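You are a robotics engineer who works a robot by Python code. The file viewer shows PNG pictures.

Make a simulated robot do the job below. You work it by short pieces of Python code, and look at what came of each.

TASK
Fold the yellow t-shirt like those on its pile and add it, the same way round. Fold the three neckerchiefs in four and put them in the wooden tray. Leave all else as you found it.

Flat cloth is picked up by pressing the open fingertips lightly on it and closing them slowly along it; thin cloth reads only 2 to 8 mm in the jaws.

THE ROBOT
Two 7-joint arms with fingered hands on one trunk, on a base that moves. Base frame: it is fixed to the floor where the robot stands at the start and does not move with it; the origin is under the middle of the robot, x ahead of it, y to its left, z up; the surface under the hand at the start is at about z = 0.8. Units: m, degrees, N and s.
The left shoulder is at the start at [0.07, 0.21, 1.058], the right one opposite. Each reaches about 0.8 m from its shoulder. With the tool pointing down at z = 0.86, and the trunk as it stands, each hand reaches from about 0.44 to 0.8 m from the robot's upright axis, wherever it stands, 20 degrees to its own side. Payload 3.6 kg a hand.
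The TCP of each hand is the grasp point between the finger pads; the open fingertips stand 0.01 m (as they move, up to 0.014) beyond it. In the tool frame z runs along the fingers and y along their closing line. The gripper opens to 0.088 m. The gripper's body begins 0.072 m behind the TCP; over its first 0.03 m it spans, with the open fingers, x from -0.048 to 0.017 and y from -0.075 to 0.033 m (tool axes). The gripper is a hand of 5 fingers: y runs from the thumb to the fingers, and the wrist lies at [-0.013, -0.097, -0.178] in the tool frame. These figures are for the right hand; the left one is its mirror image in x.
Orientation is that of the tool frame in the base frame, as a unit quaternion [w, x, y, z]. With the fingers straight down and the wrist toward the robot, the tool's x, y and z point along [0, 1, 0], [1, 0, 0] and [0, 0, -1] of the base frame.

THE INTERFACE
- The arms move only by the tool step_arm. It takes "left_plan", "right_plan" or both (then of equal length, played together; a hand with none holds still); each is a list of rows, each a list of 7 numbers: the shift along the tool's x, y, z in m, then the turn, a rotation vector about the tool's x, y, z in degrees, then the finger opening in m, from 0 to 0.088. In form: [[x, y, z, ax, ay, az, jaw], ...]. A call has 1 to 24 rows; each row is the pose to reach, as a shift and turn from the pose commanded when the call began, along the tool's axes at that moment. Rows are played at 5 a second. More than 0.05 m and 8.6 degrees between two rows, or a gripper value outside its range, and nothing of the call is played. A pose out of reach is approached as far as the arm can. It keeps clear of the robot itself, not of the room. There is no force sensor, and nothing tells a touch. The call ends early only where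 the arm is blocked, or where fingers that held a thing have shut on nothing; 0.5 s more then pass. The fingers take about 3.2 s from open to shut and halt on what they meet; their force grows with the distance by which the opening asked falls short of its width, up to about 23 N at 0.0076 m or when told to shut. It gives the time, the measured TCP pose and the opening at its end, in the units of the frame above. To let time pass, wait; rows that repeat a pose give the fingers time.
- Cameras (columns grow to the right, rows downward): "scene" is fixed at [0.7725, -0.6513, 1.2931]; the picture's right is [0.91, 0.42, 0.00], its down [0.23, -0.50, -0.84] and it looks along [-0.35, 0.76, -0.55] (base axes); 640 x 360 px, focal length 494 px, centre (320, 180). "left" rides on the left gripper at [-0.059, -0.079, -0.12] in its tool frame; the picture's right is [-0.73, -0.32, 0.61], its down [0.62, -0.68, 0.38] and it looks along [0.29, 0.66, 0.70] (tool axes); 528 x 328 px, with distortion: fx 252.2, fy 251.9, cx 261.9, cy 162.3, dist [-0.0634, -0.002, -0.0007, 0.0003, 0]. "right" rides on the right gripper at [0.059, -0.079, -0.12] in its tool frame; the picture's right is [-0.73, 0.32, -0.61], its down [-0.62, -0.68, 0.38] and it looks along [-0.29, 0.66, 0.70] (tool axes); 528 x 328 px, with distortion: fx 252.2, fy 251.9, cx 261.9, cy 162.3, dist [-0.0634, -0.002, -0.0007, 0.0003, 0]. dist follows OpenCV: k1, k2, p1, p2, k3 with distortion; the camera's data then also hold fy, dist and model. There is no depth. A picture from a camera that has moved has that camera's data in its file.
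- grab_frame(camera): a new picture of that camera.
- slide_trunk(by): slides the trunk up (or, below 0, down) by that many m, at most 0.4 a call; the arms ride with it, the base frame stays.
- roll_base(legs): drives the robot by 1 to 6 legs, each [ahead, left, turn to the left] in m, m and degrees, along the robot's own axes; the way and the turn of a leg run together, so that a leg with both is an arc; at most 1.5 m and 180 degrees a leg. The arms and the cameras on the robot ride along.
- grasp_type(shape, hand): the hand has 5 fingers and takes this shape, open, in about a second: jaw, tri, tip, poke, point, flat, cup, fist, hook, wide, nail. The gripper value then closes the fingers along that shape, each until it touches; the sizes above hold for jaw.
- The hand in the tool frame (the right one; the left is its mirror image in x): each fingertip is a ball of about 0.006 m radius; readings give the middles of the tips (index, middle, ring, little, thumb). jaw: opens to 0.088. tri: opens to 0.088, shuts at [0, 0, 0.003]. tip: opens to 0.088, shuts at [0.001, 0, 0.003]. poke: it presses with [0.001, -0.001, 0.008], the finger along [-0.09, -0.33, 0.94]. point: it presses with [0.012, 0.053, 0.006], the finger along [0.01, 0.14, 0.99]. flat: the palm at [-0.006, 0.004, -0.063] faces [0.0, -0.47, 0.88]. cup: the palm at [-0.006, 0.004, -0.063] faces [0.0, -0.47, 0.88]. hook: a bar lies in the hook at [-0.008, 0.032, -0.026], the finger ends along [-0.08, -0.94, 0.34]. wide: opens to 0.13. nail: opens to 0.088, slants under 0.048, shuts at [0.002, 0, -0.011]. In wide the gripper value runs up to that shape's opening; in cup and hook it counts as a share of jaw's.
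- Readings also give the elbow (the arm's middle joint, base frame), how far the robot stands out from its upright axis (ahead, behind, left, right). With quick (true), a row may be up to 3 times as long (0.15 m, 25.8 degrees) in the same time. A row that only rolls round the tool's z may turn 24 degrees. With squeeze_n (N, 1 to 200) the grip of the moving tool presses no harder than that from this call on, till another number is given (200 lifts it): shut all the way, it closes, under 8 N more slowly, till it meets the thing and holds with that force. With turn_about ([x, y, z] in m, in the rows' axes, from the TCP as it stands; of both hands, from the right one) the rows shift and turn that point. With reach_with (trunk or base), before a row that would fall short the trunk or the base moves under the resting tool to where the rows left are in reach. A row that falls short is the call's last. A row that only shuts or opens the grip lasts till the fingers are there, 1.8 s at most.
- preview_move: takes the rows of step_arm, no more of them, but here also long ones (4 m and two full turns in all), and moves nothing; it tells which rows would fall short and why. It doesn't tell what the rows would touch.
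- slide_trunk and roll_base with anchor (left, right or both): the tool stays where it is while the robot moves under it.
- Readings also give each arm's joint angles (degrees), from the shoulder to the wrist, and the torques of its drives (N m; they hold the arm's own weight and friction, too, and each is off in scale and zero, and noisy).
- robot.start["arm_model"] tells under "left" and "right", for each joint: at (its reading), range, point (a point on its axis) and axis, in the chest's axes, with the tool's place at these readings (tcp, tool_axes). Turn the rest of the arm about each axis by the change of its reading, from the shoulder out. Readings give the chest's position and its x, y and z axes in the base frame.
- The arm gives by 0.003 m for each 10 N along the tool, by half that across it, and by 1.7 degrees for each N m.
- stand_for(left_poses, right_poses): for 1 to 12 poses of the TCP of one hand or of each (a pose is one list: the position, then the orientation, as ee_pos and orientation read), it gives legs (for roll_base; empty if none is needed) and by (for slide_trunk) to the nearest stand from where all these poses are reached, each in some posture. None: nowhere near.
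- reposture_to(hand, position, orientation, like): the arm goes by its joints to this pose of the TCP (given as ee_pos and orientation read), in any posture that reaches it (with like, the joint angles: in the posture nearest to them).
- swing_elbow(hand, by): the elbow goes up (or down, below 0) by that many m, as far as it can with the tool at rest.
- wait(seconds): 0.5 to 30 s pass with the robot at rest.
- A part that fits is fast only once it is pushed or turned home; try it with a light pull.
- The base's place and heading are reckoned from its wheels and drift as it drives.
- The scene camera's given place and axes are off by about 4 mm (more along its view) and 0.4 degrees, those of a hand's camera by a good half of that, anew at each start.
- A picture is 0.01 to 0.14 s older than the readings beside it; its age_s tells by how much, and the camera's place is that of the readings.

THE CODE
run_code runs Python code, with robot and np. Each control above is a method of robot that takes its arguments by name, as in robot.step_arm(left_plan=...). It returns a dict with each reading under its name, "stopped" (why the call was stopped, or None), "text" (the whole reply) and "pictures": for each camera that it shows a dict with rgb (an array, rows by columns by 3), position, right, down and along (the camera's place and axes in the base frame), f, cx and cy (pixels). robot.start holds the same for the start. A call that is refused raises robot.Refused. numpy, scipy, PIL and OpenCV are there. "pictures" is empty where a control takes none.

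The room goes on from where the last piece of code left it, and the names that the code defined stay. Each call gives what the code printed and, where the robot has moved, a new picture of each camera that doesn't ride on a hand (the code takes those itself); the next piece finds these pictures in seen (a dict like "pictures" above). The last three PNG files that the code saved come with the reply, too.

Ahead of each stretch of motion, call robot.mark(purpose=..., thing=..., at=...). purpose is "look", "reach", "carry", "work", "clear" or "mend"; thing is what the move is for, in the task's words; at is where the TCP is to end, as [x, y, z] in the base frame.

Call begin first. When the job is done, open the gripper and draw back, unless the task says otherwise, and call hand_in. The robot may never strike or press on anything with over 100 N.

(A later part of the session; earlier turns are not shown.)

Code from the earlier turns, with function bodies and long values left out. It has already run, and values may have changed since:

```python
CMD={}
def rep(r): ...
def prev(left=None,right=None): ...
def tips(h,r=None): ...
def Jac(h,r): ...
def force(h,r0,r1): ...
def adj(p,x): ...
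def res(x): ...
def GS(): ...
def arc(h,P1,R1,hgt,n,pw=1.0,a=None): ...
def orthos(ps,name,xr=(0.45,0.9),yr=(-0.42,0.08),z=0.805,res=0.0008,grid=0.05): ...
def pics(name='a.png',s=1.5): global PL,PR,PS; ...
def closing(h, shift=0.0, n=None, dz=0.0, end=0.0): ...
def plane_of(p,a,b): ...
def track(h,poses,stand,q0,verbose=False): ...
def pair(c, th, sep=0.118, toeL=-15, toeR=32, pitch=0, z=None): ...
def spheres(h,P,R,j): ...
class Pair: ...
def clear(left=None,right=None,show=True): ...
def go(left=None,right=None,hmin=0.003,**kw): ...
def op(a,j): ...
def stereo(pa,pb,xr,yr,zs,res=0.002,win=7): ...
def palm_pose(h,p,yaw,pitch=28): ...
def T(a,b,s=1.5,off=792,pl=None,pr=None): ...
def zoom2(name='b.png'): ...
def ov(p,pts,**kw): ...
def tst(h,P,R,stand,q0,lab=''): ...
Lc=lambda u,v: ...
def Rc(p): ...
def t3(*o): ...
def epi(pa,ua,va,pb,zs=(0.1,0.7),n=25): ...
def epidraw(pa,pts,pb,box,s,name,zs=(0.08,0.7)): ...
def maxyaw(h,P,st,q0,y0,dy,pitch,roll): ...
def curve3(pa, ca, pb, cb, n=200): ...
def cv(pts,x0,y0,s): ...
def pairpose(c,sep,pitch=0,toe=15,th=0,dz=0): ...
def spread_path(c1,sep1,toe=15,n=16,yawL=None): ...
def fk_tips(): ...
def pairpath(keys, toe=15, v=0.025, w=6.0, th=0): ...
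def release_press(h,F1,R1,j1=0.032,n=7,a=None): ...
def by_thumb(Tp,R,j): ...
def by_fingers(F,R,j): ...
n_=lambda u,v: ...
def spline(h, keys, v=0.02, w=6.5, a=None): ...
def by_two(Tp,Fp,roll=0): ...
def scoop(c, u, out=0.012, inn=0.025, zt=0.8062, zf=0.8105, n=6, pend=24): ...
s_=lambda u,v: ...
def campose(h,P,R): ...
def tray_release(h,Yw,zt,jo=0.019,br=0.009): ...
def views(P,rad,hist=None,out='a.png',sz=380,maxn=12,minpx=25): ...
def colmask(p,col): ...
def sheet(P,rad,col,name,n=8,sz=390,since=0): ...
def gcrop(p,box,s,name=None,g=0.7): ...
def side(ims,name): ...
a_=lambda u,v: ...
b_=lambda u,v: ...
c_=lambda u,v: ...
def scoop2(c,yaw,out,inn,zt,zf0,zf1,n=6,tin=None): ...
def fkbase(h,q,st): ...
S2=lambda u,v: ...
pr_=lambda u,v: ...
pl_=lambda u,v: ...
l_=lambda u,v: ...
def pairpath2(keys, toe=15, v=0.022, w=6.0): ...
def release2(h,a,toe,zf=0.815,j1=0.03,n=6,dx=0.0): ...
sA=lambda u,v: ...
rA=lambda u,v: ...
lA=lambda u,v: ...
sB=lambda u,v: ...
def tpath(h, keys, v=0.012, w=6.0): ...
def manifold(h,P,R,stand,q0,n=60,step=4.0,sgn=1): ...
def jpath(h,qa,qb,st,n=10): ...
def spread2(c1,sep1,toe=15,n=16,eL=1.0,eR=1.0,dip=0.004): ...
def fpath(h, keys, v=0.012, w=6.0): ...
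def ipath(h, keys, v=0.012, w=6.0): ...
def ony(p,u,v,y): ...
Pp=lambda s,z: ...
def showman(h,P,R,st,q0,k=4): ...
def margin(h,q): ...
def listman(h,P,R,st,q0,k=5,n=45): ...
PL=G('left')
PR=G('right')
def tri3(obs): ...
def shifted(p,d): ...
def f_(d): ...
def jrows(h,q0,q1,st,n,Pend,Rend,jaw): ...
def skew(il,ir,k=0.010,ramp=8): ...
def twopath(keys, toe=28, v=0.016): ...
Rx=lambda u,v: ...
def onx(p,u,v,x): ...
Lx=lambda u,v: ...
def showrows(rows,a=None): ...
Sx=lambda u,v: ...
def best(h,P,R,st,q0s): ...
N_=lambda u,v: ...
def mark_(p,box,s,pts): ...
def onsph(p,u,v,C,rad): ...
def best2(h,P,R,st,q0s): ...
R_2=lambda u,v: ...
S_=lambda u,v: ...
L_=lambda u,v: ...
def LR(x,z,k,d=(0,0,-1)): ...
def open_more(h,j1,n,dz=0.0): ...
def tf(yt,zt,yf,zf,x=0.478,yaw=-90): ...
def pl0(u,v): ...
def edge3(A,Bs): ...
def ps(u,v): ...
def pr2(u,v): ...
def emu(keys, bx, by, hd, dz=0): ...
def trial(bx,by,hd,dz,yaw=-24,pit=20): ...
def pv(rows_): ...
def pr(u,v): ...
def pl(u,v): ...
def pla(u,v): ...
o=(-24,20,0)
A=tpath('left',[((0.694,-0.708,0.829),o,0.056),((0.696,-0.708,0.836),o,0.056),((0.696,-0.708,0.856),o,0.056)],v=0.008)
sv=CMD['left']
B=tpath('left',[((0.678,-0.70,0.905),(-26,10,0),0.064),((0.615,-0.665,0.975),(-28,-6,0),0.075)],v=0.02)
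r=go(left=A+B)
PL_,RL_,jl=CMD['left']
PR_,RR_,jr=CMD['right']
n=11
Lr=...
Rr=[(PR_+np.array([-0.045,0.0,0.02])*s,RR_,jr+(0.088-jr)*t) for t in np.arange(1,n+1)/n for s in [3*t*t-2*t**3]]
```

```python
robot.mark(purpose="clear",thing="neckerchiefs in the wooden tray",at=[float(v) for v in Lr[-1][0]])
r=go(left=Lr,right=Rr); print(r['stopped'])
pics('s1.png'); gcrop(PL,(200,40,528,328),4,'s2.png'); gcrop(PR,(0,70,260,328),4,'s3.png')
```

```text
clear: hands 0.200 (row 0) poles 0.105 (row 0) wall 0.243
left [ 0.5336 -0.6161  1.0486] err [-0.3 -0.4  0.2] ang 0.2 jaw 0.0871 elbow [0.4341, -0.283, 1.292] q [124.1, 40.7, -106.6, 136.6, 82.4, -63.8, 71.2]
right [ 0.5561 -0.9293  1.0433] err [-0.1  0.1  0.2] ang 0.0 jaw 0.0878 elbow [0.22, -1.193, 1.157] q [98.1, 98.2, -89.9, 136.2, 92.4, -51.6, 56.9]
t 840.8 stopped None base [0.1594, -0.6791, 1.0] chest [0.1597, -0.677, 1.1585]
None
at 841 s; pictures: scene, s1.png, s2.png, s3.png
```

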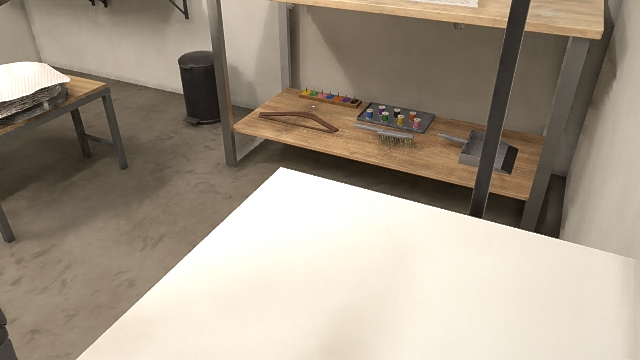

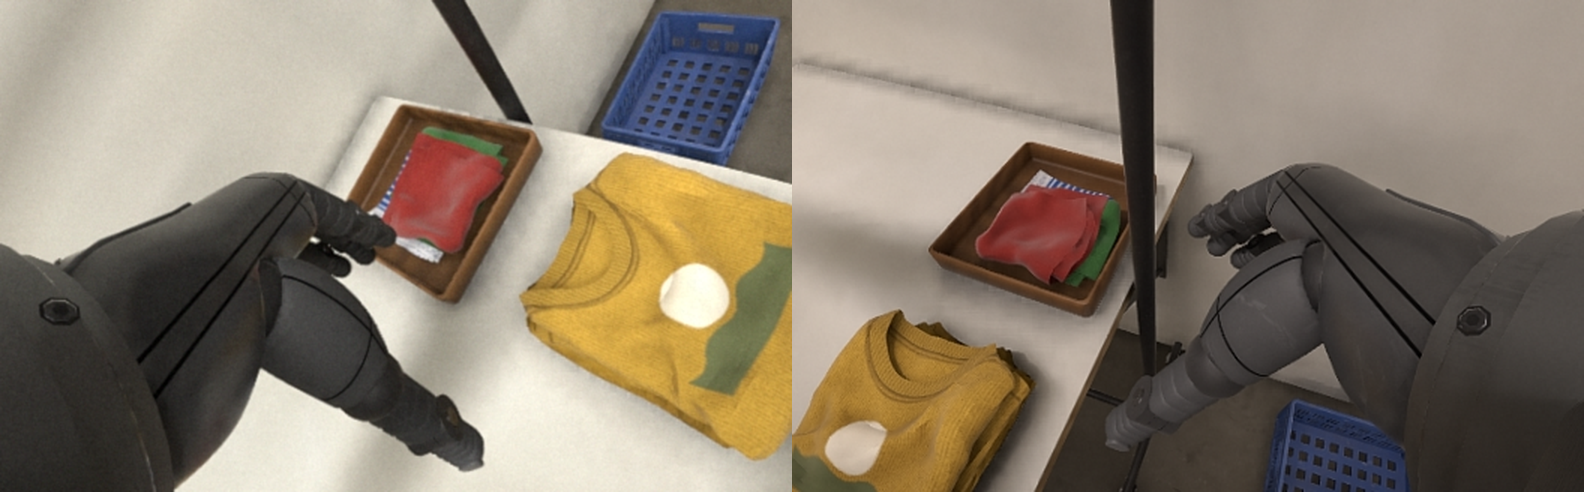

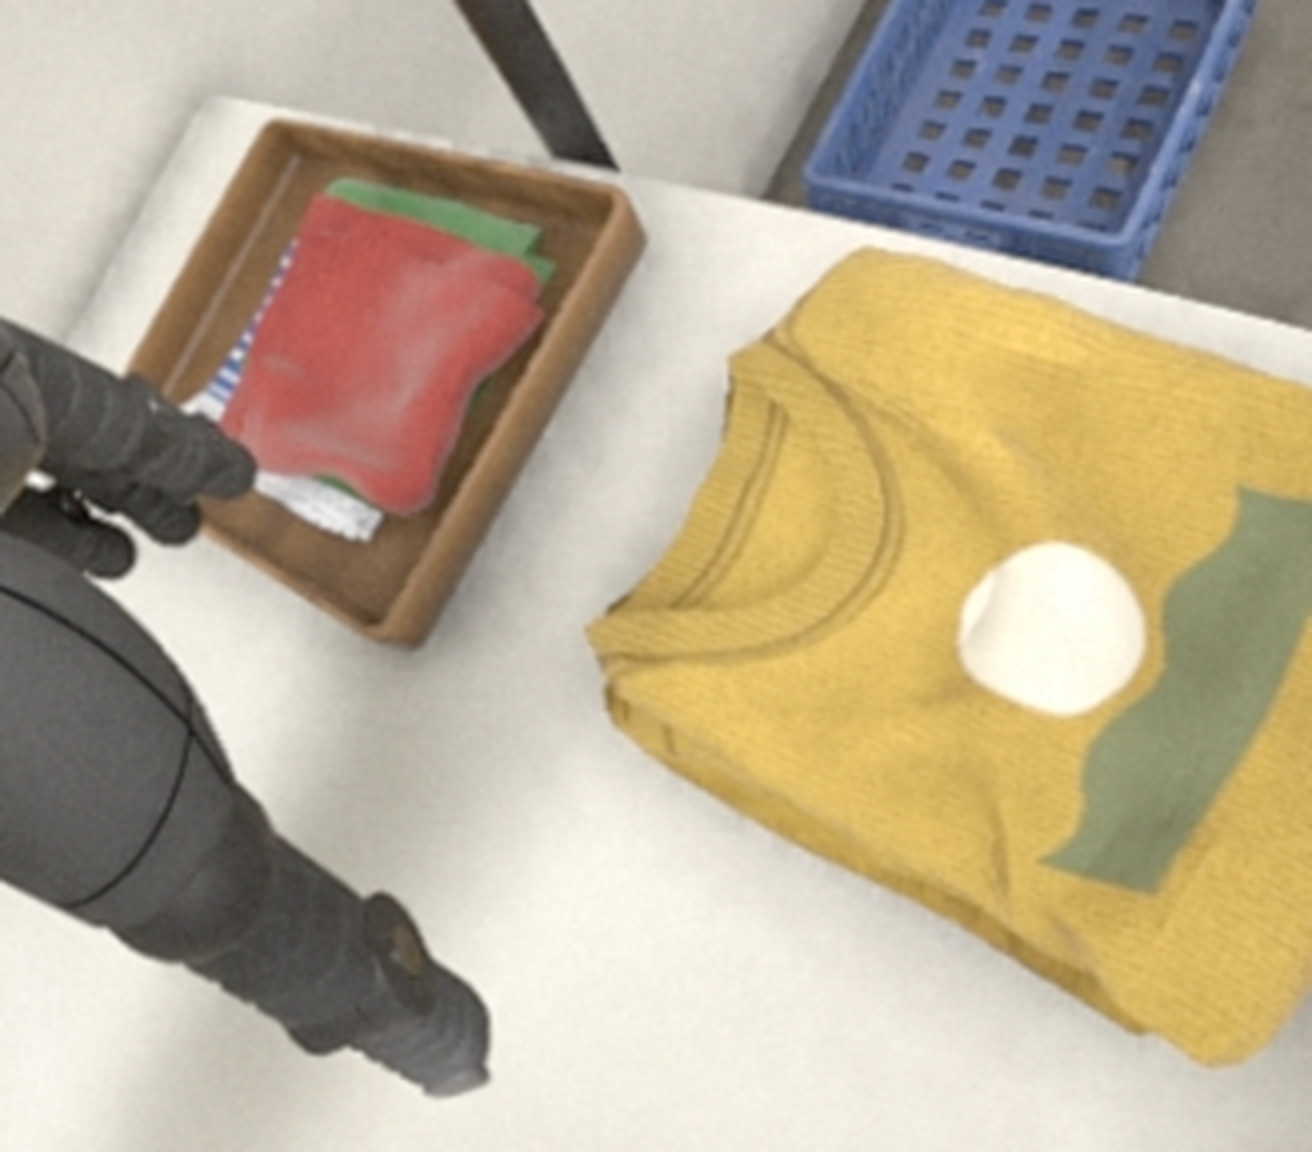

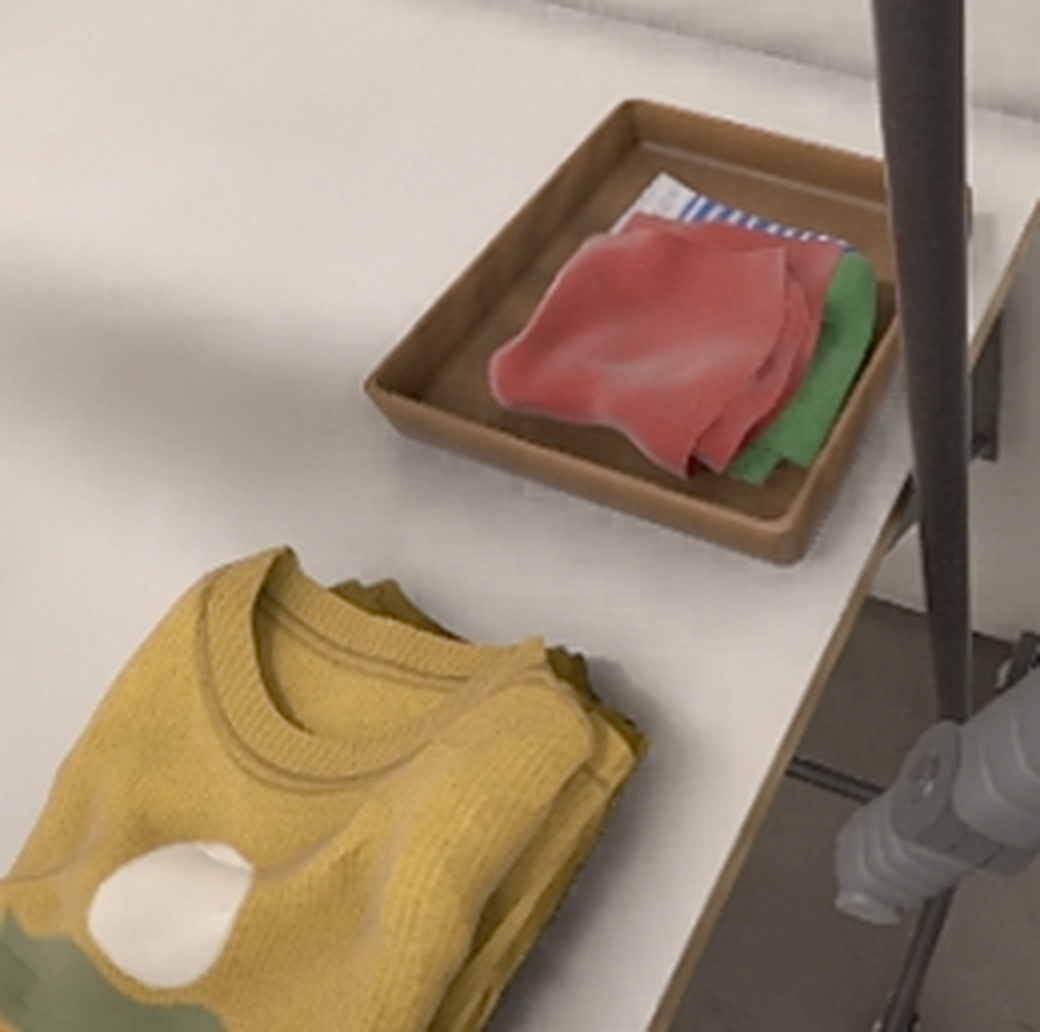

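Request:
hand_in()

```text
Handed in.
```

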